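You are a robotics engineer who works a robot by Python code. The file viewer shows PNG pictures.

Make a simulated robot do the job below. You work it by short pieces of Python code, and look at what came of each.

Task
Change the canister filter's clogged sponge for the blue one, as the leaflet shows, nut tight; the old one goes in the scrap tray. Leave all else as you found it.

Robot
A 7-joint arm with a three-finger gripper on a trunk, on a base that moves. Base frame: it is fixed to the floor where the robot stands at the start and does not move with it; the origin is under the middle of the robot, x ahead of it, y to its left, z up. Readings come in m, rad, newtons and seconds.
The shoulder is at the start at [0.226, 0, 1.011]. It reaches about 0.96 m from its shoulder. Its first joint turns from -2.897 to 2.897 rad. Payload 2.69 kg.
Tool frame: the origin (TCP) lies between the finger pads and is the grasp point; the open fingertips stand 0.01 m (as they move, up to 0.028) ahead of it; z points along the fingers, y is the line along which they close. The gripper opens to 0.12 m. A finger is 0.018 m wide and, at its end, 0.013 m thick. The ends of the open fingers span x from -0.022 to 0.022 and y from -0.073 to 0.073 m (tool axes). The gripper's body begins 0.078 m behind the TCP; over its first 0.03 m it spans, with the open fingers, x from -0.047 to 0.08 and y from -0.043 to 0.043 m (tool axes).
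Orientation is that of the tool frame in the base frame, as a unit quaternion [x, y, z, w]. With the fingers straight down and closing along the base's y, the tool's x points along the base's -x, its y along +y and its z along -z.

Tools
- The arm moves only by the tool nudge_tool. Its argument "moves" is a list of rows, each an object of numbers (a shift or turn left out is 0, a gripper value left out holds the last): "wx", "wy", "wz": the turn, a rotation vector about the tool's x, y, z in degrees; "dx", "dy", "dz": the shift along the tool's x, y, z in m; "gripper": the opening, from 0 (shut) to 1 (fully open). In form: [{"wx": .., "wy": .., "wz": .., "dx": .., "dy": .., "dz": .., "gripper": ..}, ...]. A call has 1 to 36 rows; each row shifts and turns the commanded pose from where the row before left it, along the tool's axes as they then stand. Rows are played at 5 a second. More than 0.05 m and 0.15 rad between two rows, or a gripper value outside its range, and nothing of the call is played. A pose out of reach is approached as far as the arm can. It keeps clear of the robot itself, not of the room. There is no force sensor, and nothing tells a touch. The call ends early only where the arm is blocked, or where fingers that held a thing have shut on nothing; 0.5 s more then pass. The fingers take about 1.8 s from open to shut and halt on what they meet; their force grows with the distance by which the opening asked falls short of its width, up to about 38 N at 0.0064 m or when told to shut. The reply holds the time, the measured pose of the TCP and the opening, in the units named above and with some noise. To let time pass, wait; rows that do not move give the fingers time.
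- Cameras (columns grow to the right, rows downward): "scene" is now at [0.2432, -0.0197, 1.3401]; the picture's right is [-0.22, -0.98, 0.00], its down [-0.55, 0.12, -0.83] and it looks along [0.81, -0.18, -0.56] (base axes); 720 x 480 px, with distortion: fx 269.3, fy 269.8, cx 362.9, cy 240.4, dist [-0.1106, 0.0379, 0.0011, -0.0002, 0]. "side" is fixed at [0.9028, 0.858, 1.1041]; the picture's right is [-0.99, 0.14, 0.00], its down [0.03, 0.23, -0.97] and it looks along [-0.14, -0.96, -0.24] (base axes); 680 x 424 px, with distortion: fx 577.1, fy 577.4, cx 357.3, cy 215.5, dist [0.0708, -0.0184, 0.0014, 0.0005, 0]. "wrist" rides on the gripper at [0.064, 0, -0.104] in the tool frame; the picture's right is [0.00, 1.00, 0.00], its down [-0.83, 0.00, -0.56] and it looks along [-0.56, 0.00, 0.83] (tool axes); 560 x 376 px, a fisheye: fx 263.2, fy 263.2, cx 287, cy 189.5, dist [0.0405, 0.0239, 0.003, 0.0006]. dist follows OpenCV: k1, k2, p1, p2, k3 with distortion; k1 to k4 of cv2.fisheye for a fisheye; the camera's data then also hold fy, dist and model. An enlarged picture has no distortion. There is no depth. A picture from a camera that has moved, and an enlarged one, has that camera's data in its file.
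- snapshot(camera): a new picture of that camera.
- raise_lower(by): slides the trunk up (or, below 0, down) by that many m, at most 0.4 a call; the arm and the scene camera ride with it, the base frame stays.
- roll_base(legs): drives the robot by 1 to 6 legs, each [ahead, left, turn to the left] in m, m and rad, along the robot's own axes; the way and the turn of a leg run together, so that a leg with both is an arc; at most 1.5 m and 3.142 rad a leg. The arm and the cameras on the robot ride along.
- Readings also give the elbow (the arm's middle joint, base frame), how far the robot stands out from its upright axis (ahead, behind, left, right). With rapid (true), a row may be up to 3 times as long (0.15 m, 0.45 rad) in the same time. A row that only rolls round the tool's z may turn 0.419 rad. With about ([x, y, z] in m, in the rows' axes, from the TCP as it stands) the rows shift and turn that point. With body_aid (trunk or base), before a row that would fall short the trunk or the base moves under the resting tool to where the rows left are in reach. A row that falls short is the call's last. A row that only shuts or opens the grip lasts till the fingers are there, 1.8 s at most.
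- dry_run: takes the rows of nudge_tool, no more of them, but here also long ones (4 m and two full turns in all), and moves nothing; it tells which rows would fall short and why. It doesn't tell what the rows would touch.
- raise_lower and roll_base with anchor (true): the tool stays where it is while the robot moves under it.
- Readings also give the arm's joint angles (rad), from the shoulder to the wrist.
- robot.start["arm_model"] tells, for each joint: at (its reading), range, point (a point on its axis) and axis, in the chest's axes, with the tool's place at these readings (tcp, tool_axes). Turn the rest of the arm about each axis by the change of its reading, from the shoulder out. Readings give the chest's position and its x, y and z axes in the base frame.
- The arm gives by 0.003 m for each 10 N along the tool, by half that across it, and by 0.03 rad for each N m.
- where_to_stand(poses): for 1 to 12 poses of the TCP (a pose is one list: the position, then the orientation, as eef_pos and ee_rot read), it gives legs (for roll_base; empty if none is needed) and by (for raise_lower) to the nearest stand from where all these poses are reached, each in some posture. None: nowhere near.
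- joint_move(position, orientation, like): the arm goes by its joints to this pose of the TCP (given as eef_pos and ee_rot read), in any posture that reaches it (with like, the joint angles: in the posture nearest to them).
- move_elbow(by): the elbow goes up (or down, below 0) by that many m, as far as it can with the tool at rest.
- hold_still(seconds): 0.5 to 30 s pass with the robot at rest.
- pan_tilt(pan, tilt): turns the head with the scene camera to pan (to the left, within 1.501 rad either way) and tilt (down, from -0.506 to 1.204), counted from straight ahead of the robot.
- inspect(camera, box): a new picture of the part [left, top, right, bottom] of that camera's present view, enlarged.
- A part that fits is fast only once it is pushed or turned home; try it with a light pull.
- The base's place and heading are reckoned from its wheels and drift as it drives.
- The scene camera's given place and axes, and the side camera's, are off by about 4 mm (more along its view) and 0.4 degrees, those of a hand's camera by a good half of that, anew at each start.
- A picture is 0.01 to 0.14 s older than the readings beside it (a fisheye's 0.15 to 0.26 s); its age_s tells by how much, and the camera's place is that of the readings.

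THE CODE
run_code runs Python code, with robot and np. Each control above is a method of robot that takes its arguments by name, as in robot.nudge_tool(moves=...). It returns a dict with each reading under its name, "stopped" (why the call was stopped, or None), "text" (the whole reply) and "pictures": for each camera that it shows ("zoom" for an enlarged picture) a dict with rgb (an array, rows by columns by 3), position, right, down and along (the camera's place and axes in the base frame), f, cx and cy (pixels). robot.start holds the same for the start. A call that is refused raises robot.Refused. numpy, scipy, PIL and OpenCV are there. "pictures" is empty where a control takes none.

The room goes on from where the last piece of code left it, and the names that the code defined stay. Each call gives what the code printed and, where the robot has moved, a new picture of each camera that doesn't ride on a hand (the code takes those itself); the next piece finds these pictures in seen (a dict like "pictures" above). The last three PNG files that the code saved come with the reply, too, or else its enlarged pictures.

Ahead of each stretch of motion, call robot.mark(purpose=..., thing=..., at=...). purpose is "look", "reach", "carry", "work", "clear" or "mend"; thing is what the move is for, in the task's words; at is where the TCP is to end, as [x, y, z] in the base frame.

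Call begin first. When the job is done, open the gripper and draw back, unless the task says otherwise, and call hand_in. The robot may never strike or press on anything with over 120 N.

Request:
begin()

```text
The code runs in /workdir/runs/start0.
time: 0.0
eef_pos: [0.3781, -0.2761, 1.0386]
ee_rot: [0.001, 1.0, 0.0, 0.0]
gripper_width: 0.12
joint angles: [-0.227, 2.056, 1.005, 2.129, 0.859, 1.726, 1.038]
elbow: [0.5399, 0.0417, 1.1962]
trunk travel left (down, up): [-0.588, 0.025]
robot x, y, heading: [0.0031, 0.0002, -0.003]
stands out: [0.613, 0.306, 0.306, 0.358]
chest position: [0.1259, 0.0011, 1.011]
chest axes: [[1.0, 0.0, 0.0], [0.0, 1.0, 0.0], [0.0, 0.0, 1.0]]
head pan, tilt: [-0.222, 0.599]
at 0 s; pictures: scene, side
```

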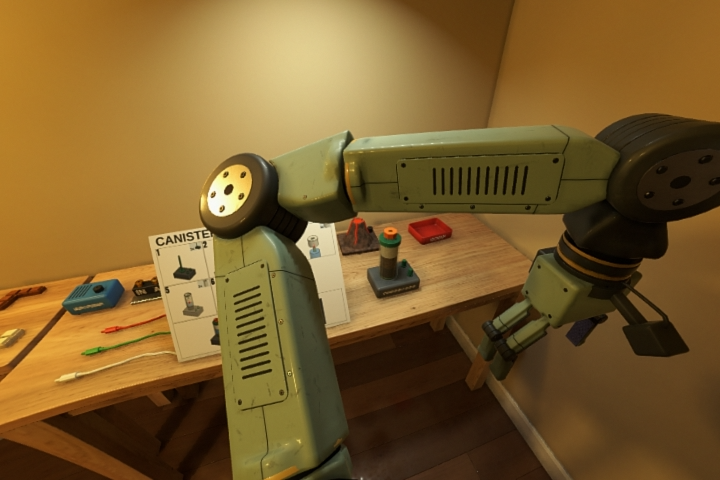

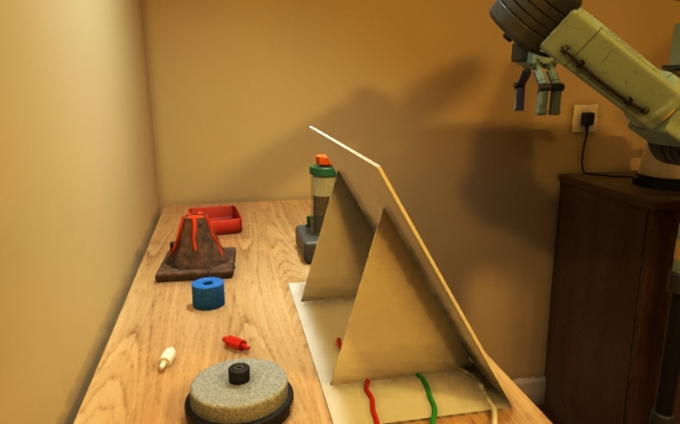

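```python
from PIL import Image
import cv2
print(robot.start.keys())
print(robot.start['arm_model'])
print(robot.start['text'])
def save(p,name):
    Image.fromarray(np.asarray(p['rgb']).astype(np.uint8)).save(name)
def insp(cam,box,name=None):
    r=robot.inspect(camera=cam,box=box)
    p=r['pictures']['zoom']
    if name: save(p,name)
    return p
z1=insp('scene',[330,195,470,305],'a.png')
z2=insp('scene',[140,215,360,370],'b.png')
w=robot.snapshot(camera='wrist'); save(w['pictures']['wrist'],'c.png')
print({k:v for k,v in z1.items() if k!='rgb'}, z1['rgb'].shape)
print({k:v for k,v in w['pictures']['wrist'].items() if k!='rgb'})
```

```text
dict_keys(['stopped', 'text', 'time', 'eef_pos', 'ee_rot', 'gripper_width', 'joint angles', 'elbow', 'trunk travel left (down, up)', 'robot x, y, heading', 'stands out', 'chest position', 'chest axes', 'head pan, tilt', 'pictures', 'arm_model'])
{'at': [-0.22742, 2.0553, 1.00601, 2.12895, 0.858, 1.72613, 1.03917], 'range': [[-2.86234, 2.86234], [-1.15192, 2.16421], [-2.56563, 2.56563], [0.03491, 2.56563], [-2.86234, 2.86234], [-2.00713, 2.00713], [-3.00197, 3.00197]], 'point': [[0.1, 0.0, 0.1], [0.1, 0.0, 0.0], [0.1931, 0.0215, 0.0503], [0.4085, 0.0408, 0.1844], [0.3756, -0.0677, 0.225], [0.2529, -0.2762, 0.263], [0.2529, -0.2762, 0.193]], 'axis': [[0.0, 0.0, -1.0], [0.2255, -0.9742, 0.0], [0.8621, 0.1995, 0.4658], [0.504, -0.4327, -0.7475], [-0.5011, -0.8514, 0.155], [0.8618, -0.5072, -0.0002], [-0.0002, -0.0001, -1.0]], 'slides': [False, False, False, False, False, False, False], 'tcp': [0.2529, -0.2762, 0.0276], 'tool_axes': [[-1.0, 0.0003, 0.0002], [0.0003, 1.0, -0.0001], [-0.0002, -0.0001, -1.0]]}
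time: 0.0
eef_pos: [0.3781, -0.2761, 1.0386]
ee_rot: [0.001, 1.0, 0.0, 0.0]
gripper_width: 0.12
joint angles: [-0.227, 2.056, 1.005, 2.129, 0.859, 1.726, 1.038]
elbow: [0.5399, 0.0417, 1.1962]
trunk travel left (down, up): [-0.588, 0.025]
robot x, y, heading: [0.0031, 0.0002, -0.003]
stands out: [0.613, 0.306, 0.306, 0.358]
chest position: [0.1259, 0.0011, 1.011]
chest axes: [[1.0, 0.0, 0.0], [0.0, 1.0, 0.0], [0.0, 0.0, 1.0]]
head pan, tilt: [-0.222, 0.599]
{'position': array([ 0.2432, -0.0197,  1.3401]), 'right': array([-0.2196, -0.9756,  0.    ]), 'down': array([-0.5495,  0.1237, -0.8263]), 'along': array([ 0.8061, -0.1815, -0.5633]), 'f': 1157.1, 'cx': 195.8, 'cy': 198.8, 'age_s': 0.106} (482, 720, 3)
{'position': array([ 0.3165, -0.2762,  1.1416]), 'right': array([-4.2e-03,  1.0e+00, -1.0e-04]), 'down': array([0.8318, 0.0036, 0.555 ]), 'along': array([ 0.555 ,  0.0023, -0.8318]), 'f': 263.2, 'cx': 287.0, 'cy': 189.5, 'fy': 263.2, 'dist': array([0.0405, 0.0239, 0.003 , 0.0006]), 'model': 'fisheye', 'age_s': 0.239}
at 0 s; pictures: a.png, b.png, c.png
```

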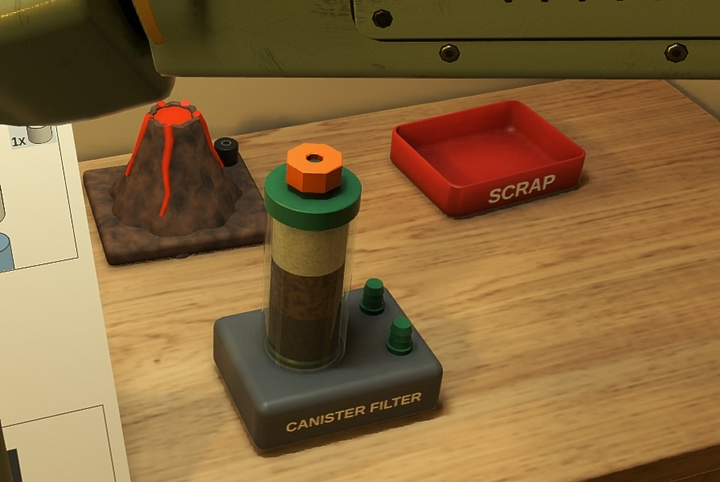

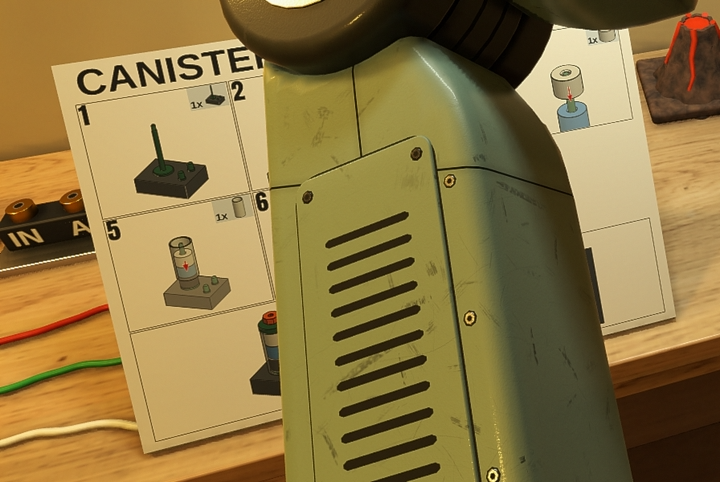

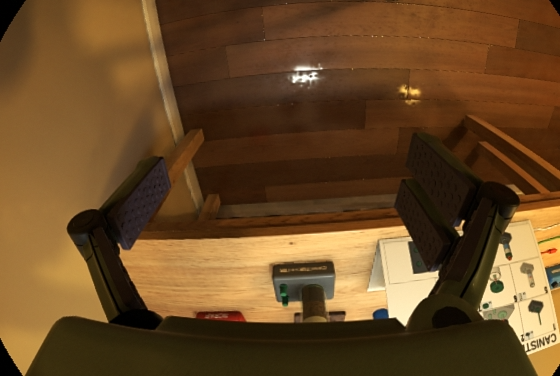

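```python
z3=insp('side',[140,140,360,320],'a.png')
z4=insp('wrist',[370,220,560,376])
Image.fromarray(z4['rgb'][::-1,::-1]).save('b.png')
z5=insp('scene',[365,218,425,300],'c.png')
```

```text
at 0 s; pictures: a.png, b.png, c.png
```

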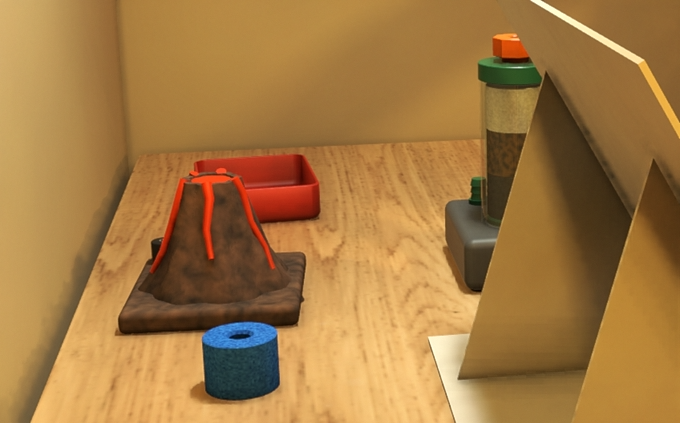

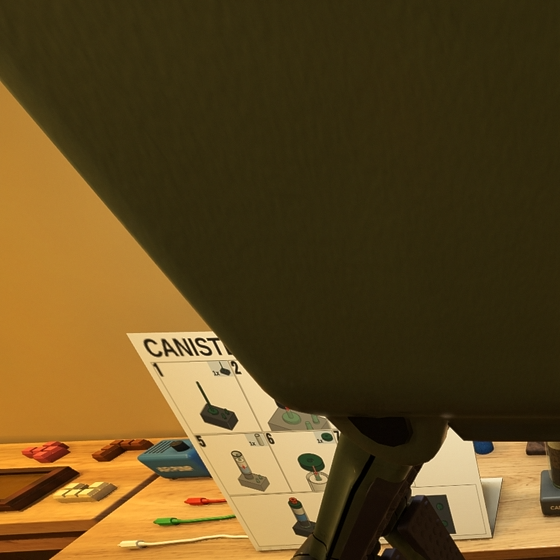

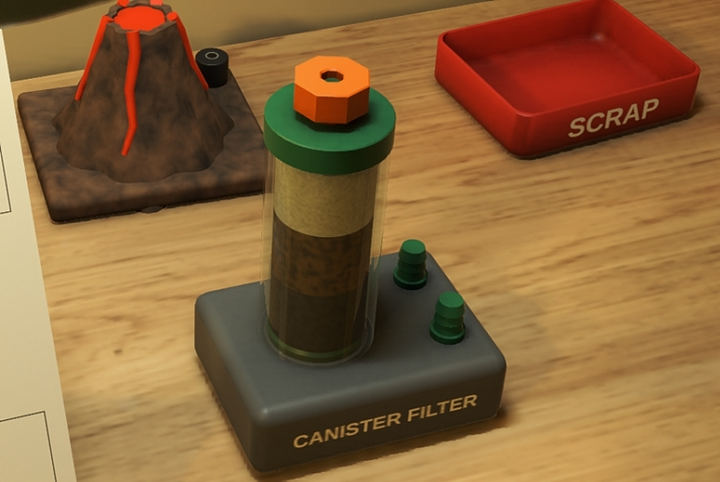

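```python
from scipy.spatial.transform import Rotation as R
np.set_printoptions(precision=4,suppress=True)
def ray(p,u,v):
    f=p['f']; fy=p.get('fy',f)
    if 'dist' in p and p['dist'] is not None and np.any(np.array(p['dist'])!=0):
        K=np.array([[f,0,p['cx']],[0,fy,p['cy']],[0,0,1.]])
        pt=np.array([[[u,v]]],float)
        if p.get('model')=='fisheye':
            x,y=cv2.fisheye.undistortPoints(pt,K,np.array(p['dist'],float))[0,0]
        else:
            x,y=cv2.undistortPoints(pt,K,np.array(p['dist'],float))[0,0]
    else:
        x,y=(u-p['cx'])/f,(v-p['cy'])/fy
    d=np.array(p['along'])+x*np.array(p['right'])+y*np.array(p['down'])
    return np.array(p['position'],float),d/np.linalg.norm(d)
def tri(*obs):
    A=np.zeros((3,3));b=np.zeros(3);rs=[]
    for p,u,v in obs:
        o,d=ray(p,u,v);M=np.eye(3)-np.outer(d,d);A+=M;b+=M@o;rs.append((o,M))
    X=np.linalg.solve(A,b)
    return X,[round(float(np.linalg.norm(M@(X-o))),4) for o,M in rs]
def onz(p,u,v,z):
    o,d=ray(p,u,v);return o+d*(z-o[2])/d[2]
def proj(p,X):
    X=np.atleast_2d(np.array(X,float))-p['position']
    c=np.stack([X@p['right'],X@p['down'],X@p['along']],1)
    f=p['f']; fy=p.get('fy',f)
    K=np.array([[f,0,p['cx']],[0,fy,p['cy']],[0,0,1.]])
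    if 'dist' in p and p['dist'] is not None:
        if p.get('model')=='fisheye':
            uv=cv2.fisheye.projectPoints(c[None],np.zeros(3),np.zeros(3),K,np.array(p['dist'],float))[0][0]
        else:
            uv=cv2.projectPoints(c,np.zeros(3),np.zeros(3),K,np.array(p['dist'],float))[0][:,0]
    else:
        uv=np.stack([f*c[:,0]/c[:,2]+p['cx'],fy*c[:,1]/c[:,2]+p['cy']],1)
    return uv
z6=insp('side',[285,145,365,275],'a.png')
print({k:v for k,v in z6.items() if k!='rgb'})
z7=insp('side',[170,260,260,320],'b.png')
print({k:v for k,v in z5.items() if k!='rgb'})
z8=insp('wrist',[255,245,355,330],'c.png')
print({k:v for k,v in z8.items() if k!='rgb'})
```

```text
{'position': array([0.9028, 0.858 , 1.1041]), 'right': array([-0.9897,  0.1435,  0.    ]), 'down': array([ 0.0341,  0.2349, -0.9714]), 'along': array([-0.1394, -0.9614, -0.2374]), 'f': 1882.0, 'cx': 445.1, 'cy': 229.6, 'age_s': 0.113}
{'position': array([ 0.2432, -0.0197,  1.3401]), 'right': array([-0.2196, -0.9756,  0.    ]), 'down': array([-0.5495,  0.1237, -0.8263]), 'along': array([ 0.8061, -0.1815, -0.5633]), 'f': 1571.1, 'cx': 170.7, 'cy': 131.4, 'age_s': 0.106}
{'position': array([ 0.3165, -0.2762,  1.1416]), 'right': array([-0.0042,  1.    , -0.0001]), 'down': array([0.8318, 0.0036, 0.555 ]), 'along': array([ 0.555 ,  0.0023, -0.8318]), 'f': 1331.5, 'cx': 177.0, 'cy': -258.1, 'age_s': 0.239}
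at 0 s; pictures: a.png, b.png, c.png
```

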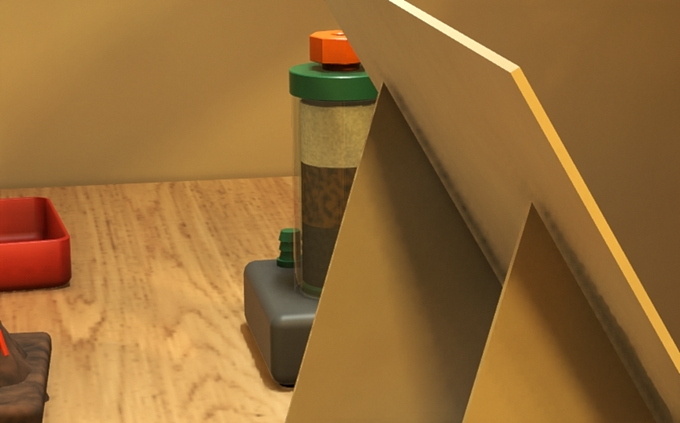

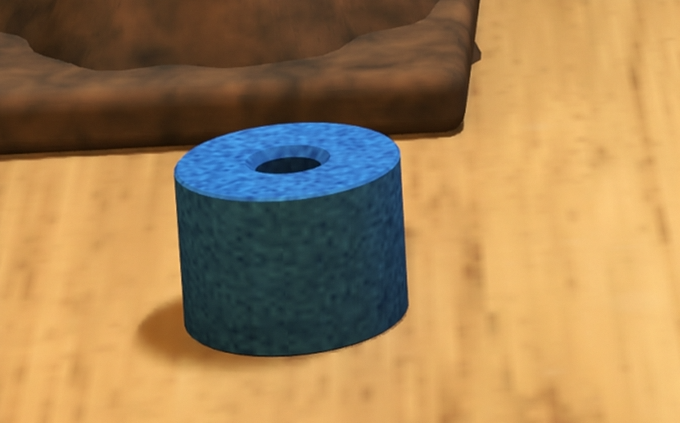

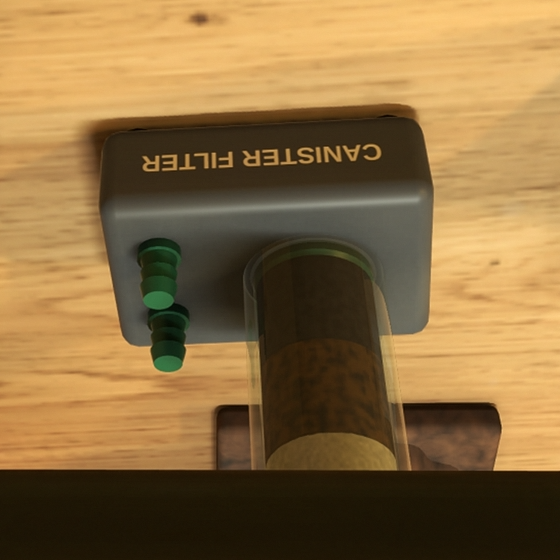

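```python
nut,e=tri((z5,331,75),(z6,342,33.5));print('nut top',nut,e)
print('barb far',tri((z5,413,246),(z6,288,231),(z8,168,364)))
print('barb near',tri((z5,451,298),(z8,158,299)))
print('volcano',tri((z1,173,115),(z3,211,179)))
print('tray near-left bottom',tri((z1,453,219),(z3,317,217)))
print('tray near-left top',tri((z1,453,191),(z3,317,183)))
print('volc corner',tri((z1,108,265),(z3,298,324)))
print('base foot',tri((z5,262,473),(z6,286,386),(z8,398,115)))
```

```text
nut top [ 0.8086 -0.2207  0.9598] [0.004, 0.004]
barb far (array([ 0.8375, -0.28  ,  0.828 ]), [0.0054, 0.0025, 0.0031])
barb near (array([ 0.7907, -0.2835,  0.8317]), [0.0045, 0.0045])
volcano (array([ 1.0464, -0.1813,  0.8602]), [0.0038, 0.0038])
tray near-left bottom (array([ 0.9828, -0.4119,  0.7644]), [0.0034, 0.0034])
tray near-left top (array([ 0.9801, -0.4065,  0.7977]), [0.0019, 0.0019])
volc corner (array([ 0.9825, -0.1128,  0.7646]), [0.0041, 0.0041])
base foot (array([ 0.818 , -0.1875,  0.732 ]), [0.0191, 0.0345, 0.0231])
at 0 s; pictures: none, as the robot has not moved
```

```python
S=robot.start['pictures']['scene'];D=robot.start['pictures']['side']
ZT=0.762
for n,uv in dict(front_l=(0,425),front_m=(180,378),front_r=(400,323),front_rr=(520,285),right_edge=(530,260),back_r=(470,213),back_l=(90,275)).items():
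    print(n,onz(S,*uv,ZT))
for n,uv in dict(backcorner=(163,204),rightedge=(305,200),front=(545,418)).items():
    print('side',n,onz(D,*uv,ZT))
print('blue bottom front',onz(z7,297,354,ZT))
print('leaflet top left',tri((z2,52,66),(D,380,166)))
print('leaflet bot left',tri((z2,143,453),(D,511,405)), 'bot right',onz(z2,676,318,ZT))
print('leaflet top right',onz(D,310,126,1.03),onz(D,310,126,1.0))
print('leaflet base back right',onz(D,289,283,ZT))
print('wall floor',onz(S,560,478,0.0),onz(S,490,395,0.0),onz(S,450,335,0.0))
print('leg',onz(S,475,390,0.0))
o,d=ray(D,559,174)
for y in(-0.7,-0.8,-0.9,-1.0):
    P=o+d*(y-o[1])/d[1];print('cab back corner',P,'front',onz(D,650,199,P[2]))
insp('side',[440,60,680,424],'a.png');insp('side',[270,100,560,424],'b.png');
```

```text
front_l [0.6072 0.6215 0.762 ]
front_m [0.6237 0.319  0.762 ]
front_r [ 0.6704 -0.2167  0.762 ]
front_rr [ 0.7179 -0.6363  0.762 ]
right_edge [ 0.8189 -0.7619  0.762 ]
back_r [ 1.1801 -0.7334  0.762 ]
back_l [1.073  0.7551 0.762 ]
side backcorner [ 1.2021 -0.733   0.762 ]
side rightedge [ 0.8208 -0.7296  0.762 ]
side front [0.6372 0.3593 0.762 ]
blue bottom front [1.0057 0.0285 0.762 ]
leaflet top left (array([0.8096, 0.3457, 1.0258]), [0.0032, 0.0032])
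leaflet bot left (array([0.6641, 0.3349, 0.7641]), [0.001, 0.001]) bot right [ 0.7018 -0.0894  0.762 ]
leaflet top right [ 0.8486 -0.0015  1.03  ] [ 0.8266 -0.3495  1.    ]
leaflet base back right [ 0.8847 -0.0697  0.762 ]
wall floor [ 0.3497 -0.8514  0.    ] [ 0.7033 -0.7675  0.    ] [ 1.0789 -0.7372  0.    ]
leg [ 0.7452 -0.7078  0.    ]
cab back corner [ 0.0895 -0.7     0.8222] front [ 0.0509 -0.347   0.8222]
cab back corner [ 0.0373 -0.8     0.8041] front [-0.0038 -0.4243  0.8041]
cab back corner [-0.0149 -0.9     0.786 ] front [-0.0585 -0.5016  0.786 ]
cab back corner [-0.0671 -1.      0.7679] front [-0.1132 -0.579   0.7679]
at 0 s; pictures: a.png, b.png
```

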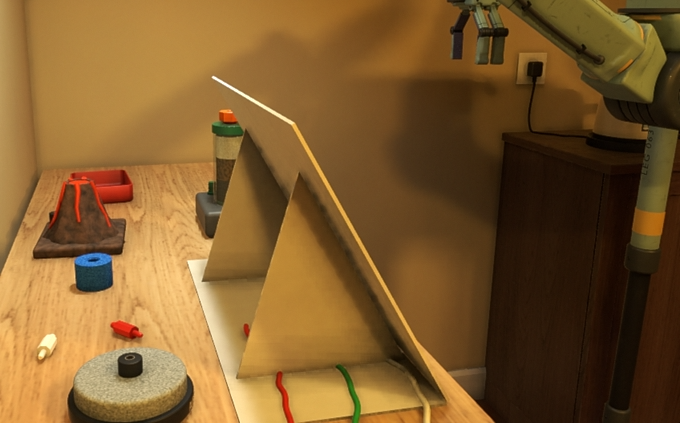

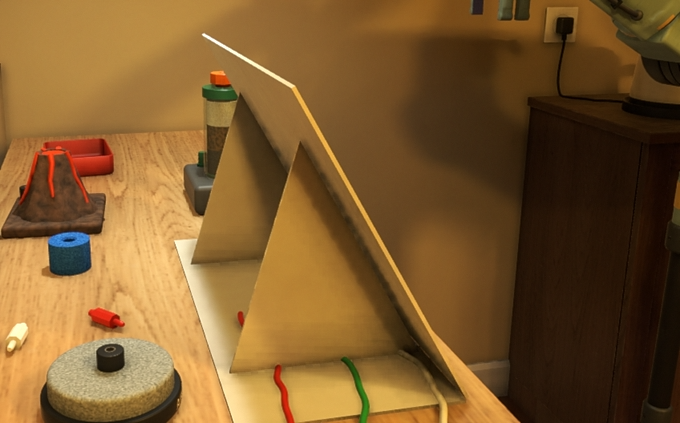

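```python
from scipy.optimize import least_squares
AM=robot.start['arm_model']
q0=np.array(AM['at']);RG=np.array(AM['range']);PT=np.array(AM['point']);AX=np.array(AM['axis']);AX/=np.linalg.norm(AX,axis=1)[:,None]
def fk(q,chest=np.array([0.1259,0.0011,1.011]),Rc=np.eye(3)):
    Rm=np.eye(3);t=np.zeros(3);pts=[]
    for i in range(7):
        pts.append(Rm@PT[i]+t)
        Ri=R.from_rotvec(AX[i]*(q[i]-q0[i])).as_matrix()
        t=t+Rm@(PT[i]-Ri@PT[i]);Rm=Rm@Ri
    p=Rm@np.array(AM['tcp'])+t
    Rt=Rm@np.array(AM['tool_axes']).T
    return chest+Rc@p,Rc@Rt,np.array([chest+Rc@x for x in pts])
def down(yaw):  # yaw deg about base z, 0 = as at start
    return R.from_euler('z',yaw,degrees=True)*R.from_quat([0,1,0,0])
def ik(P,Rt,seed,chest,ez=None,Rc=np.eye(3)):
    def f(q):
        p,Rq,pts=fk(q,chest,Rc)
        r=[*(p-P)*10,*R.from_matrix(Rq@Rt.as_matrix().T).as_rotvec()*3]
        if ez is not None:r.append((pts[3][2]-ez)*0.1)
        else:r+=list((q-seed)*0.003)
        return r
    s=least_squares(f,np.clip(seed,RG[:,0]+1e-3,RG[:,1]-1e-3),bounds=(RG[:,0],RG[:,1]))
    p,Rq,pts=fk(s.x,chest,Rc)
    return s.x,np.linalg.norm(p-P),pts
LA=np.array([0.8096,0.3457,1.026]);LB=np.array([0.847,-0.079,1.026])
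def segd(a,b,c,d):
    s=np.linspace(0,1,60)[:,None]
    return np.min(np.linalg.norm((a+(b-a)*s)[:,None]-(c+(d-c)*s)[None],axis=2))
keys=dict(nut=(0.809,-0.221,0.952),high=(0.809,-0.221,1.10),low=(0.809,-0.221,0.87),blue=(1.002,0.005,0.79),bluehi=(1.002,0.005,1.0),tray=(1.04,-0.48,0.80),put=(0.78,-0.42,0.775),put2=(0.85,-0.58,0.775))
for base in [(0.22,-0.12),(0.2,-0.18)]:
  ch=np.array([0.1259+base[0],base[1],1.03])
  for side,seed in [('L',q0),('R',np.array([1.2,2.05,-1.3,2.0,-0.8,1.6,-0.5]))]:
    print(base,side)
    for k,P in keys.items():
        q,e,pts=ik(np.array(P),down(0),seed,ch,ez=1.2)
        print('  ',k,q.round(2),round(e,4),'elbow',pts[3].round(3),'leaf',round(segd(pts[3],pts[5],LA,LB),3))
print(robot.where_to_stand(poses=[list(P)+[0,1,0,0] for P in keys.values()])['text'])
```

```text
(0.22, -0.12) L
   nut [-0.92  2.04  1.36  2.14  1.06  1.49  1.89] 0.0 elbow [0.666 0.111 1.2  ] leaf 0.189
   high [-0.82  2.01  1.03  1.87  0.96  1.9   1.86] 0.0 elbow [0.686 0.091 1.2  ] leaf 0.227
   low [-0.88  2.06  1.59  2.22  1.17  1.27  1.87] 0.0 elbow [0.676 0.102 1.2  ] leaf 0.14
   blue [-0.76  2.13  2.3   1.52  0.85  1.    2.82] 0.0 elbow [0.694 0.081 1.2  ] leaf 0.081
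   bluehi [-0.95  2.07  1.63  1.35  1.07  1.62  2.74] 0.0 elbow [0.66  0.117 1.2  ] leaf 0.191
   tray [0.34 1.9  2.57 0.76 0.57 1.25 2.39] 0.0 elbow [ 0.769 -0.255  1.119] leaf 0.214
   put [-0.12  2.11  2.03  2.    1.19  0.98  1.51] 0.0 elbow [ 0.765 -0.112  1.2  ] leaf 0.184
   put2 [0.51 2.11 2.57 1.32 0.6  0.97 1.94] 0.0 elbow [ 0.719 -0.295  1.19 ] leaf 0.3
(0.22, -0.12) R
   nut [ 1.46  2.04 -1.36  2.14 -1.06  1.49 -2.43] 0.0 elbow [ 0.515 -0.432  1.2  ] leaf 0.218
   high [ 1.36  2.01 -1.03  1.87 -0.96  1.9  -2.4 ] 0.0 elbow [ 0.542 -0.424  1.2  ] leaf 0.342
   low [ 1.42  2.06 -1.59  2.22 -1.17  1.27 -2.41] 0.0 elbow [ 0.528 -0.429  1.2  ] leaf 0.167
   blue [ 0.32  2.13 -2.3   1.52 -0.85  1.   -2.37] 0.0 elbow [ 0.756 -0.195  1.2  ] leaf 0.089
   bluehi [ 0.5   2.07 -1.63  1.35 -1.07  1.62 -2.3 ] 0.0 elbow [ 0.741 -0.243  1.2  ] leaf 0.197
   tray [ 1.07  1.62 -1.64  1.11 -1.57  1.49 -3.  ] 0.0301 elbow [ 0.651 -0.418  1.045] leaf 0.35
   put [ 1.59  2.11 -2.03  2.   -1.19  0.98 -2.98] 0.0 elbow [ 0.472 -0.438  1.2  ] leaf 0.348
   put2 [ 1.55  1.68 -1.75  1.56 -1.57  1.38 -3.  ] 0.0347 elbow [ 0.487 -0.478  1.065] leaf 0.437
(0.2, -0.18) L
   nut [-1.06  2.04  1.37  2.11  1.07  1.49  2.07] 0.0 elbow [0.61  0.081 1.2  ] leaf 0.198
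   high [-0.97  2.01  1.04  1.84  0.97  1.9   2.04] 0.0 elbow [0.632 0.064 1.2  ] leaf 0.264
   low [-1.03  2.07  1.6   2.19  1.17  1.27  2.05] 0.0 elbow [0.621 0.073 1.2  ] leaf 0.149
   blue [-0.76  2.09  2.38  1.36  0.77  1.04  3.  ] 0.0 elbow [0.679 0.026 1.187] leaf 0.072
   bluehi [-0.92  2.08  1.75  1.17  1.04  1.62  2.93] 0.0 elbow [0.645 0.052 1.2  ] leaf 0.192
   tray [0.22 1.95 2.57 0.86 0.57 1.21 2.46] 0.0 elbow [ 0.759 -0.276  1.135] leaf 0.242
   put [-0.31  2.1   1.99  2.07  1.23  0.98  1.6 ] 0.0 elbow [ 0.738 -0.115  1.2  ] leaf 0.195
   put2 [0.31 2.14 2.45 1.46 0.73 0.94 1.92] 0.0 elbow [ 0.722 -0.3    1.2  ] leaf 0.308
(0.2, -0.18) R
   nut [ 1.28  2.04 -1.37  2.11 -1.07  1.49 -2.28] 0.0 elbow [ 0.551 -0.474  1.2  ] leaf 0.218
   high [ 1.18  2.01 -1.04  1.84 -0.97  1.9  -2.25] 0.0 elbow [ 0.576 -0.462  1.2  ] leaf 0.343
   low [ 1.24  2.07 -1.6   2.19 -1.17  1.27 -2.26] 0.0 elbow [ 0.563 -0.469  1.2  ] leaf 0.167
   blue [ 0.07  2.14 -2.51  1.36 -0.63  0.99 -2.45] 0.0 elbow [ 0.745 -0.181  1.2  ] leaf 0.087
   bluehi [ 0.3   2.08 -1.75  1.17 -1.04  1.62 -2.3 ] 0.0 elbow [ 0.739 -0.241  1.2  ] leaf 0.197
   tray [ 0.96  1.6  -1.6   1.05 -1.57  1.53 -3.  ] 0.0169 elbow [ 0.66  -0.455  1.038] leaf 0.378
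   put [ 1.5   2.1  -1.99  2.07 -1.23  0.98 -2.79] 0.0 elbow [ 0.481 -0.494  1.2  ] leaf 0.348
   put2 [ 1.5   1.63 -1.68  1.57 -1.57  1.45 -3.  ] 0.0181 elbow [ 0.485 -0.536  1.046] leaf 0.47
legs: [[0.3, -0.225, 0.0]]
by: 0.0
at 0 s; pictures: scene, side
```

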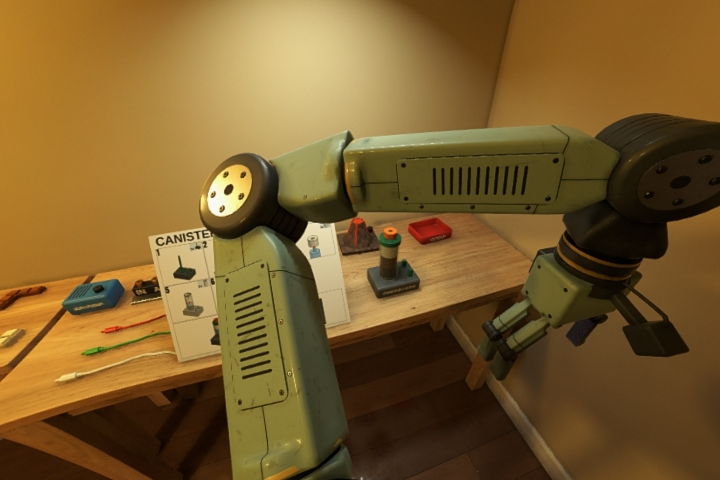

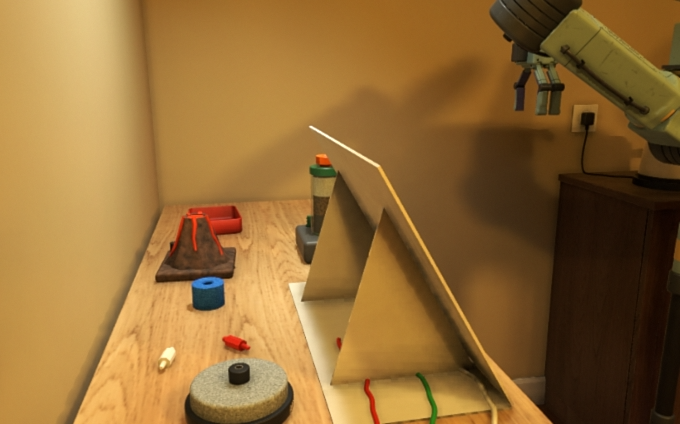

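```python
r=robot.dry_run(moves=[dict(dx=-0.21,dy=0.2,dz=-0.03)])
print(r['text']);print([k for k in r])
import inspect as I
print([m for m in dir(robot) if not m.startswith('_')])
# forearm thickness
p,Rq,pts=fk(q0)
mid=(pts[3]+pts[5])/2;print(proj(S,[pts[3],mid,pts[5],pts[6],p]))
def dline(p,u,v,a,b):
    o,d=ray(p,u,v);n=np.cross(d,b-a);n/=np.linalg.norm(n);return (a-o)@n
def dpt(p,u,v,a):
    o,d=ray(p,u,v);return np.linalg.norm(np.cross(a-o,d))
print(dline(S,450,130,pts[3],pts[5]),dline(S,450,213,pts[3],pts[5]),dline(S,550,124,pts[3],pts[5]),dline(S,550,214,pts[3],pts[5]))
print('elbow r',dpt(S,200,200,pts[3]),dpt(S,240,152,pts[3]),'wrist r',dpt(S,660,113,pts[5]))
insp('side',[470,0,640,130],'a.png');insp('scene',[460,200,720,400],'b.png');
```

```text
every row is in reach
['stopped', 'text', 'every row is in reach', 'pictures']
['Refused', 'start']
[[255.4096 211.9545]
 [414.0726 195.0797]
 [644.1847 174.6531]
 [599.6505 247.536 ]
 [534.3912 352.6204]]
0.05267575372064299 -0.019100609677586526 0.046912388587983196 -0.025839840459969943
elbow r 0.058504119533249695 0.0675510805871504 wrist r 0.043288710259510026
at 0 s; pictures: scene, side, a.png, b.png
```

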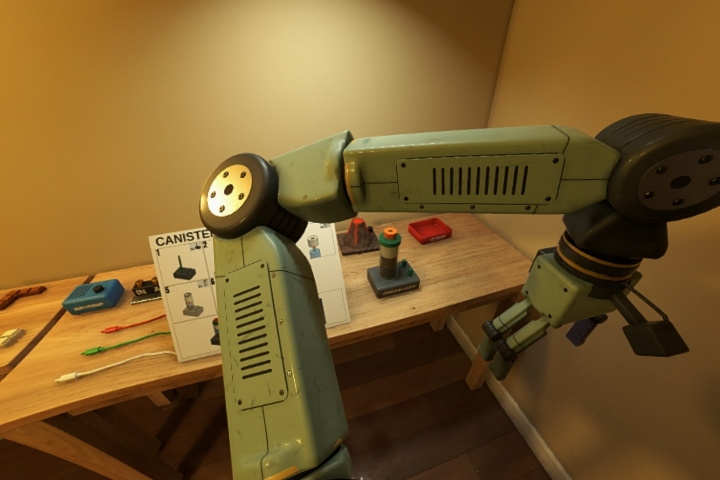

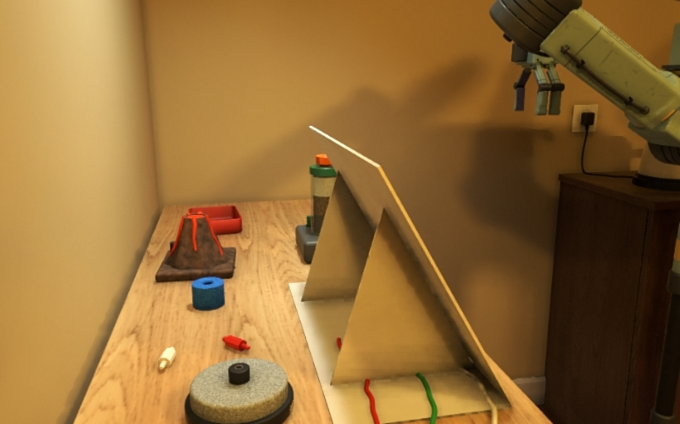

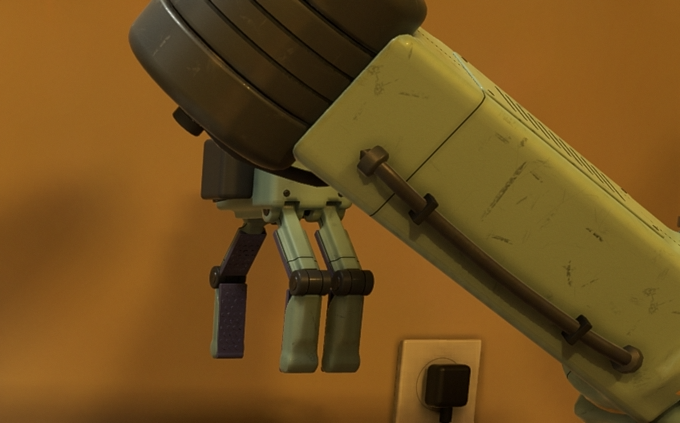

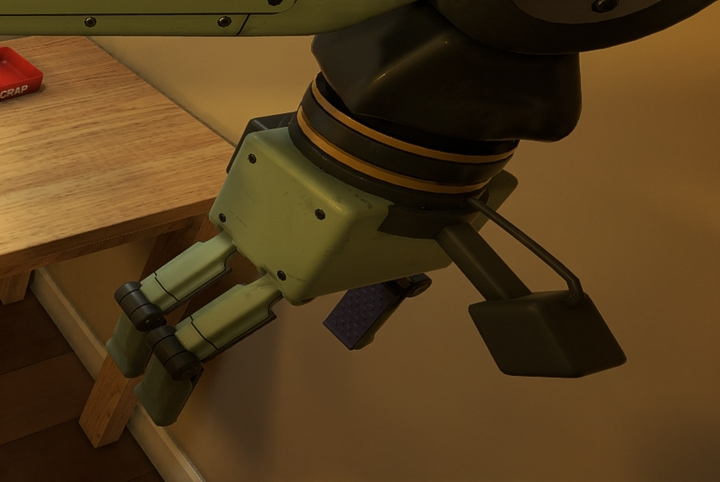

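```python
BL=np.array([0.6641,0.3349,0.7641]);BR=np.array([0.7018,-0.0894,0.762])
def leafpt(s,t): return (LA*(1-s)+LB*s)*(1-t)+(BL*(1-s)+BR*s)*t
keys=dict(nut=(0.809,-0.221,0.975),high=(0.809,-0.221,1.10),low=(0.809,-0.221,0.875),blue=(1.002,0.005,0.80),bluehi=(1.002,0.005,1.0),tray=(1.03,-0.47,0.81),put=(0.78,-0.40,0.79),put2=(0.87,-0.55,0.79))
for bx,by,h in [(0.25,-0.15,-0.15),(0.255,-0.14,-0.25),(0.26,-0.135,-0.3)]:
    Rc=R.from_euler('z',h).as_matrix();b=np.array([bx,by,0])
    ch=b+Rc@np.array([0.1228,0.001,1.011]);cam=b+Rc@np.array([0.24,0.02,1.325])
    p,Rq,pts=fk(q0,ch,Rc)
    print((bx,by,h),'tcp',p,'shoulder',pts[1])
    for t in (0.2,0.5,0.8):
        print(''.join('#' if (segd(cam,leafpt(s,t),pts[1],pts[3])<0.052 or segd(cam,leafpt(s,t),pts[3],pts[3])<0.07) else '.' for s in np.linspace(0,1,40)))
    for k,P in keys.items():
        q,e,pp=ik(np.array(P),down(20),q0,ch,ez=1.2,Rc=Rc)
        print('  ',k,q.round(2),round(e,4),'elbow',pp[3].round(3),'leaf',round(segd(pp[3],pp[5],LA,LB),3))
```

```text
(0.25, -0.15, -0.15) tcp [ 0.5804 -0.4783  1.0386] shoulder [ 0.4704 -0.1823  1.011 ]
........................................
........................................
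........................................
   nut [-1.32  2.09  1.2   2.18  0.95  1.54  1.69] 0.0 elbow [0.62  0.087 1.2  ] leaf 0.21
   high [-1.21  2.07  0.95  1.92  0.86  1.89  1.65] 0.0 elbow [0.645 0.072 1.2  ] leaf 0.256
   low [-1.29  2.11  1.48  2.31  1.1   1.27  1.66] 0.0 elbow [0.631 0.081 1.2  ] leaf 0.15
   blue [-1.07  2.16  2.23  1.55  0.85  1.05  2.58] 0.0 elbow [0.68  0.049 1.194] leaf 0.081
   bluehi [-1.22  2.13  1.66  1.35  1.01  1.62  2.53] 0.0 elbow [0.648 0.07  1.2  ] leaf 0.192
   tray [0.01 2.16 2.57 1.22 0.54 1.09 2.02] 0.0 elbow [ 0.779 -0.251  1.186] leaf 0.244
   put [-0.59  2.15  1.84  2.24  1.22  1.03  1.17] 0.0 elbow [ 0.763 -0.084  1.2  ] leaf 0.174
   put2 [-0.04  2.16  2.2   1.64  0.91  1.02  1.44] 0.0 elbow [ 0.775 -0.245  1.195] leaf 0.248
(0.255, -0.14, -0.25) tcp [ 0.5509 -0.4996  1.0386] shoulder [ 0.4711 -0.1942  1.011 ]
........................................
........................................
........................................
   nut [-1.46  2.09  1.2   2.19  0.94  1.54  1.72] 0.0 elbow [0.61  0.081 1.2  ] leaf 0.212
   high [-1.35  2.07  0.95  1.93  0.85  1.89  1.68] 0.0 elbow [0.636 0.066 1.2  ] leaf 0.262
   low [-1.43  2.11  1.48  2.32  1.1   1.27  1.7 ] 0.0 elbow [0.622 0.075 1.2  ] leaf 0.152
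   blue [-1.18  2.16  2.25  1.53  0.84  1.05  2.61] 0.0 elbow [0.679 0.039 1.194] leaf 0.08
   bluehi [-1.33  2.13  1.67  1.33  1.    1.62  2.56] 0.0 elbow [0.646 0.06  1.2  ] leaf 0.192
   tray [-0.14  2.16  2.53  1.26  0.57  1.08  2.01] 0.0 elbow [ 0.781 -0.25   1.188] leaf 0.244
   put [-0.73  2.15  1.83  2.26  1.23  1.03  1.18] 0.0 elbow [ 0.759 -0.084  1.2  ] leaf 0.176
   put2 [-0.18  2.16  2.17  1.67  0.93  1.02  1.43] 0.0 elbow [ 0.778 -0.244  1.196] leaf 0.247
(0.26, -0.135, -0.3) tcp [ 0.5376 -0.5089  1.0386] shoulder [ 0.4731 -0.1999  1.011 ]
........................................
........................................
........................................
   nut [-1.53  2.09  1.19  2.19  0.94  1.54  1.74] 0.0 elbow [0.606 0.078 1.2  ] leaf 0.213
   high [-1.42  2.07  0.94  1.93  0.85  1.89  1.7 ] 0.0 elbow [0.632 0.064 1.2  ] leaf 0.264
   low [-1.5   2.11  1.47  2.32  1.1   1.27  1.71] 0.0 elbow [0.618 0.073 1.2  ] leaf 0.152
   blue [-1.24  2.16  2.25  1.53  0.84  1.05  2.62] 0.0 elbow [0.678 0.035 1.194] leaf 0.08
   bluehi [-1.39  2.13  1.67  1.33  1.    1.62  2.57] 0.0 elbow [0.646 0.056 1.2  ] leaf 0.192
   tray [-0.22  2.16  2.49  1.28  0.61  1.08  1.99] 0.0 elbow [ 0.785 -0.247  1.189] leaf 0.242
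   put [-0.8   2.15  1.82  2.27  1.24  1.03  1.18] 0.0 elbow [ 0.759 -0.084  1.2  ] leaf 0.176
   put2 [-0.25  2.16  2.16  1.7   0.95  1.02  1.42] 0.0 elbow [ 0.781 -0.244  1.196] leaf 0.246
at 0 s; pictures: none, as the robot has not moved
```

```python
th=-0.15
V=np.array([[np.sin(th)/th,-(1-np.cos(th))/th],[(1-np.cos(th))/th,np.sin(th)/th]])
leg=np.linalg.solve(V,[0.245,-0.15])
robot.mark(purpose='reach',thing='canister filter',at=[0.58,-0.478,1.039])
r=robot.roll_base(legs=[[float(leg[0]),float(leg[1]),th]]);print(r['text'])
robot.mark(purpose='look',thing='leaflet',at=[float(x) for x in r['eef_pos']])
r=robot.pan_tilt(pan=0.22,tilt=0.85);print(r['text'])
```

```text
time: 2.2
eef_pos: [0.5803, -0.4782, 1.0386]
ee_rot: [0.072, 0.997, 0.001, 0.0]
gripper_width: 0.12
joint angles: [-0.227, 2.056, 1.005, 2.129, 0.859, 1.726, 1.038]
elbow: [0.7782, -0.1857, 1.1939]
trunk travel left (down, up): [-0.588, 0.025]
robot x, y, heading: [0.2466, -0.1487, -0.148]
stands out: [0.614, 0.306, 0.306, 0.358]
chest position: [0.3704, -0.1689, 1.0111]
chest axes: [[0.9895, -0.1448, -0.0003], [0.1448, 0.9895, 0.0001], [0.0003, -0.0001, 1.0]]
head pan, tilt: [-0.222, 0.599]
time: 3.5
eef_pos: [0.5805, -0.4784, 1.0388]
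ee_rot: [0.073, 0.997, 0.001, 0.0]
gripper_width: 0.12
joint angles: [-0.227, 2.056, 1.005, 2.129, 0.859, 1.726, 1.038]
elbow: [0.7781, -0.188, 1.1945]
trunk travel left (down, up): [-0.588, 0.025]
robot x, y, heading: [0.2471, -0.1491, -0.148]
stands out: [0.613, 0.306, 0.306, 0.358]
chest position: [0.3707, -0.1691, 1.0112]
chest axes: [[0.9894, -0.1449, 0.0], [0.1449, 0.9894, 0.0], [0.0, 0.0, 1.0]]
head pan, tilt: [0.22, 0.848]
at 4 s; pictures: scene, side
```

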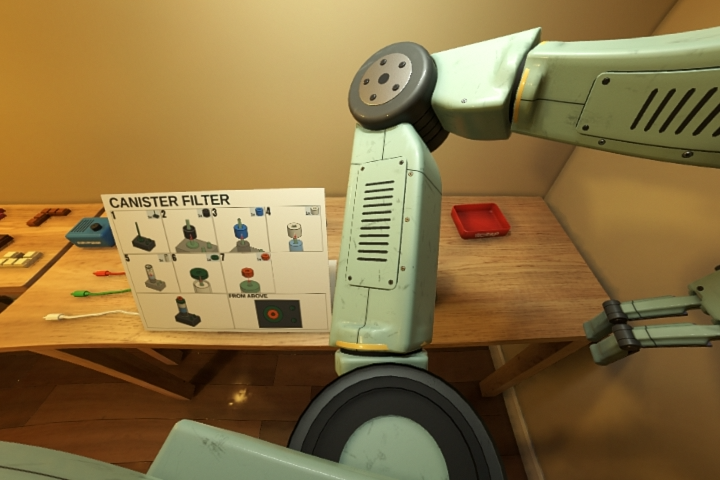

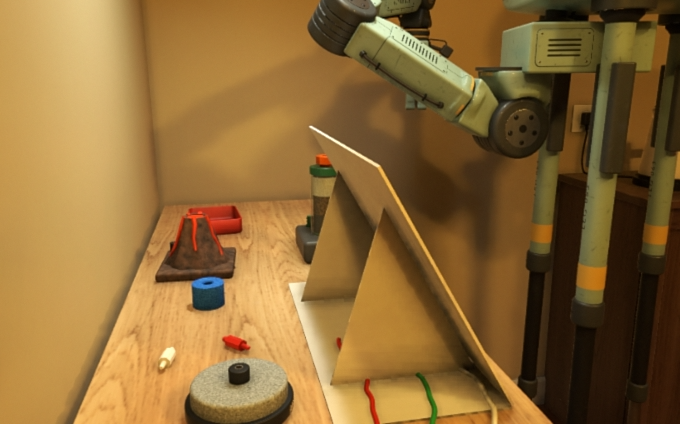

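```python
insp('scene',[100,190,335,335],'a.png');insp('scene',[205,200,330,295],'b.png');insp('scene',[150,250,320,335],'c.png');
S1=seen['scene']
```

```text
at 4 s; pictures: a.png, b.png, c.png
```

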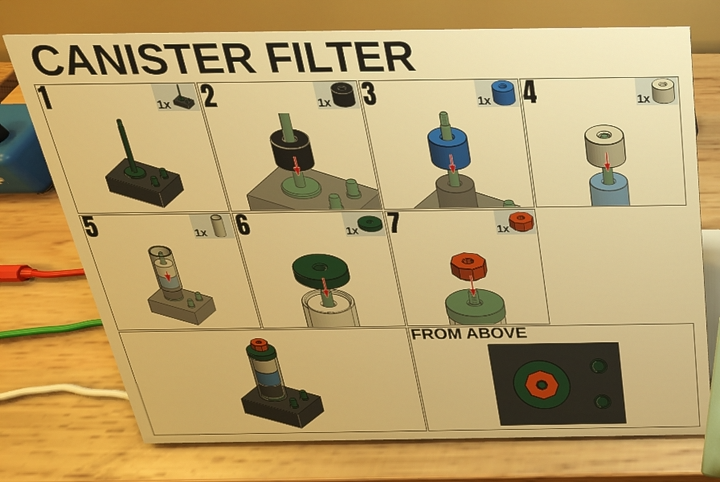

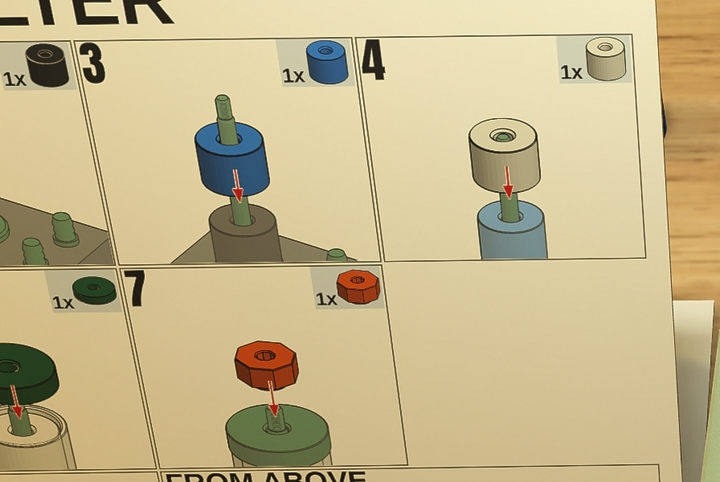

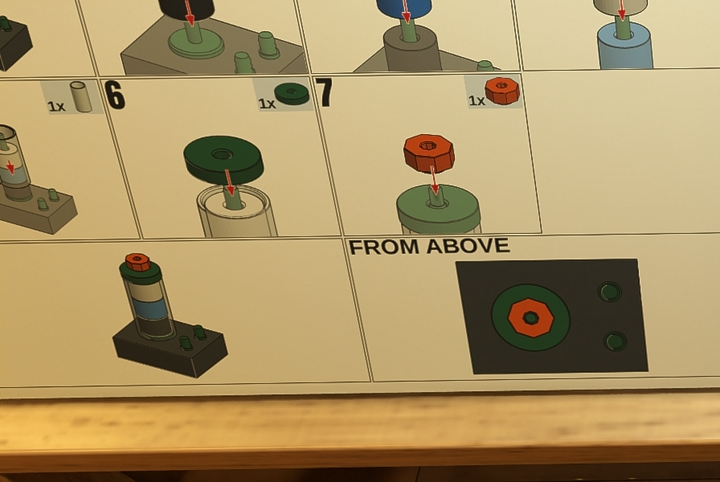

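```python
insp('scene',[160,205,270,255],'a.png');insp('scene',[175,252,275,295],'b.png');insp('scene',[160,292,220,332],'c.png');
```

```text
at 4 s; pictures: a.png, b.png, c.png
```

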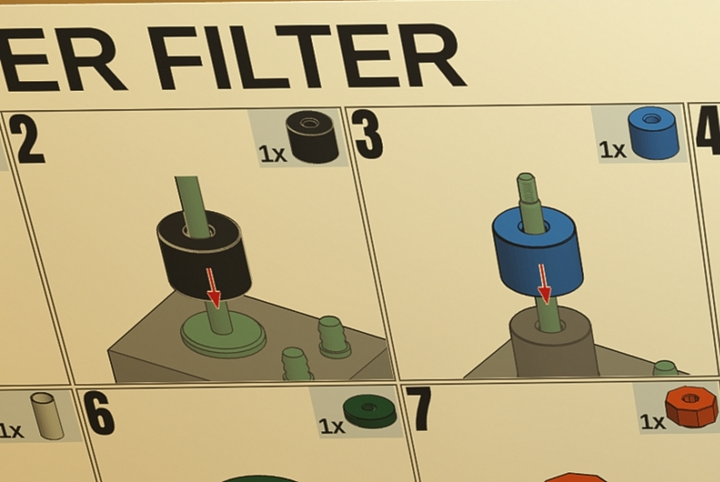

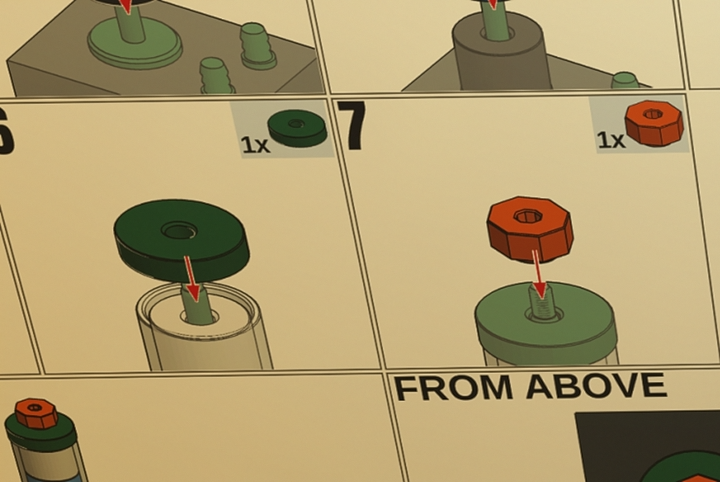

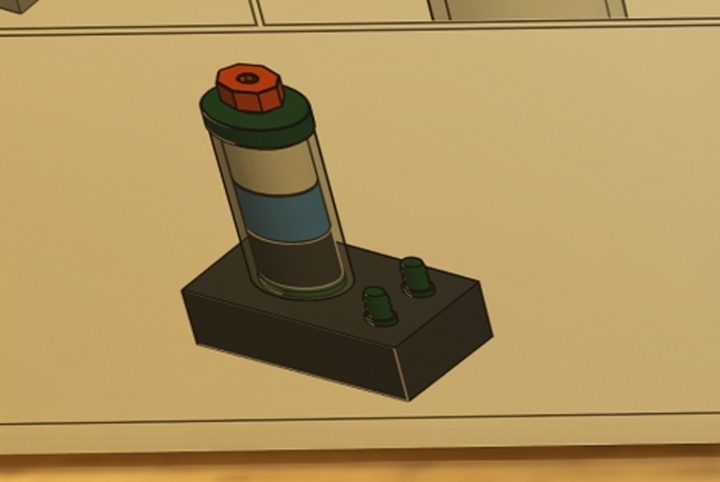

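```python
za=insp('side',[295,148,350,218],'a.png')
print({k:v for k,v in za.items() if k!='rgb'})
def crop(p,box,s,name,marks=None):
    l,t,r_,b=box
    im=cv2.resize(np.ascontiguousarray(p['rgb'][t:b,l:r_]).astype(np.uint8),None,fx=s,fy=s,interpolation=cv2.INTER_CUBIC)
    for m in (marks or []):
        for u,v in m:
            cv2.circle(im,(int(round(((u-l+.5)*s-.5)*16)),int(round(((v-t+.5)*s-.5)*16))),12,(0,255,255),-1,cv2.LINE_AA,4)
    Image.fromarray(im).save(name)
crop(z5,[280,45,380,135],7,'b.png')
w=robot.snapshot(camera='wrist');save(w['pictures']['wrist'],'c.png');print({k:v for k,v in w.items() if k not in('pictures',)})
```

```text
{'position': array([0.9028, 0.858 , 1.1041]), 'right': array([-0.9897,  0.1435,  0.    ]), 'down': array([ 0.0341,  0.2349, -0.9714]), 'along': array([-0.1394, -0.9614, -0.2374]), 'f': 3494.5, 'cx': 550.3, 'cy': 408.3, 'age_s': 0.107}
{'stopped': None, 'text': 'taken', 'taken': ''}
at 4 s; pictures: a.png, b.png, c.png
```

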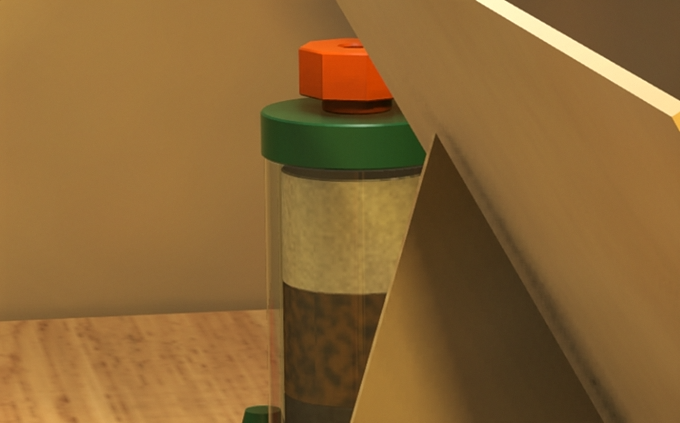

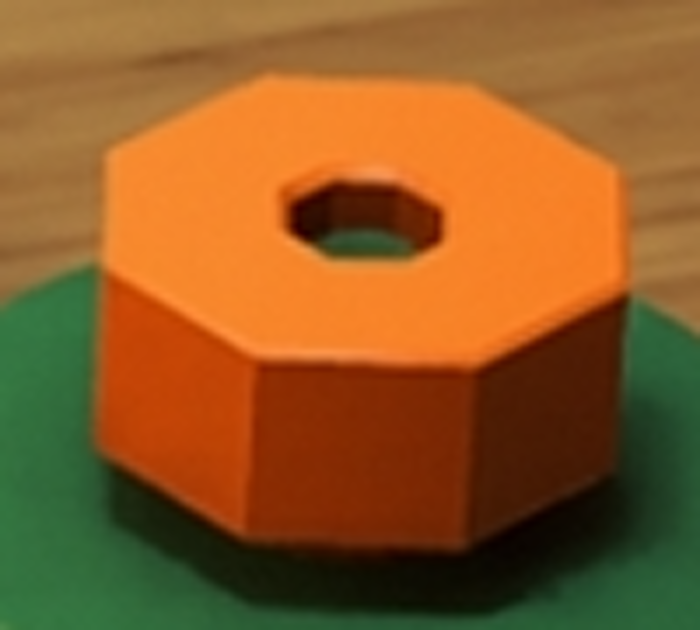

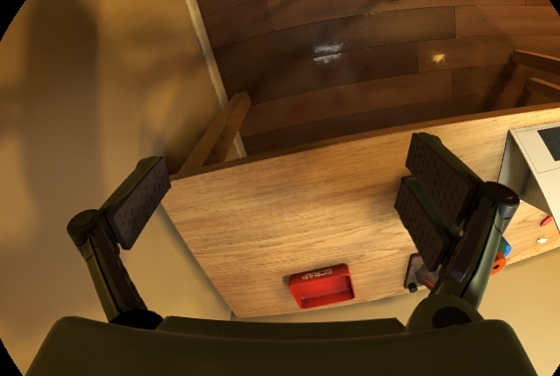

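```python
def unc(box,s,pts): return [((u+.5)/s-.5+box[0],(v+.5)/s-.5+box[1]) for u,v in pts]
oc=unc([280,45],7,[(107,153),(270,74),(475,86),(624,177),(627,290),(474,368),(256,358),(103,265)])
P=np.array([onz(z5,u,v,0.96) for u,v in oc]);c=P.mean(0);print(c,np.linalg.norm(P-c,axis=1),np.degrees(np.arctan2(*(P-c)[:,[1,0]].T))%45)
def zside(p,u,v,rad,c=(0.809,-0.221)):
    o,d=ray(p,u,v);L=np.linalg.norm(np.array(c)-o[:2])-rad
    return o[2]+d[2]*L/np.linalg.norm(d[:2])
for n,u,v,rad in [('nut top',352,44.5,0),('nut top f',352,54,.0165),('nut bot',355,100,.0165),('collar bot',356,113,.011),('lid top',356,126,.03),('lid bot',358,169,.03),('white top',359,180,.0235),('white bot',361,293,.0235),('brown bot',363,406,.0235)]:
    print(n,round(zside(za,u,v,rad),4))
print('black bot',zside(z6,315,290,.015),'base top',zside(z6,312,298,.015))
print({k:r[k] for k in ('eef_pos','ee_rot','gripper_width','joint angles')})
```

```text
[ 0.8146 -0.2232  0.96  ] [0.0182 0.0187 0.0186 0.018  0.018  0.0184 0.0185 0.0183] [5.6852 2.4149 4.97   4.1726 4.4712 4.0882 5.1667 4.683 ]
nut top 0.9562
nut top f 0.9555
nut bot 0.9413
collar bot 0.9364
lid top 0.9354
lid bot 0.9222
white top 0.9177
white bot 0.8823
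brown bot 0.8463
black bot 0.8072419713998303 base top 0.8023997617364474
{'eef_pos': [0.5805, -0.4784, 1.0388], 'ee_rot': [0.073, 0.997, 0.001, 0.0], 'gripper_width': 0.12, 'joint angles': [-0.227, 2.056, 1.005, 2.129, 0.859, 1.726, 1.038]}
at 4 s; pictures: none, as the robot has not moved
```

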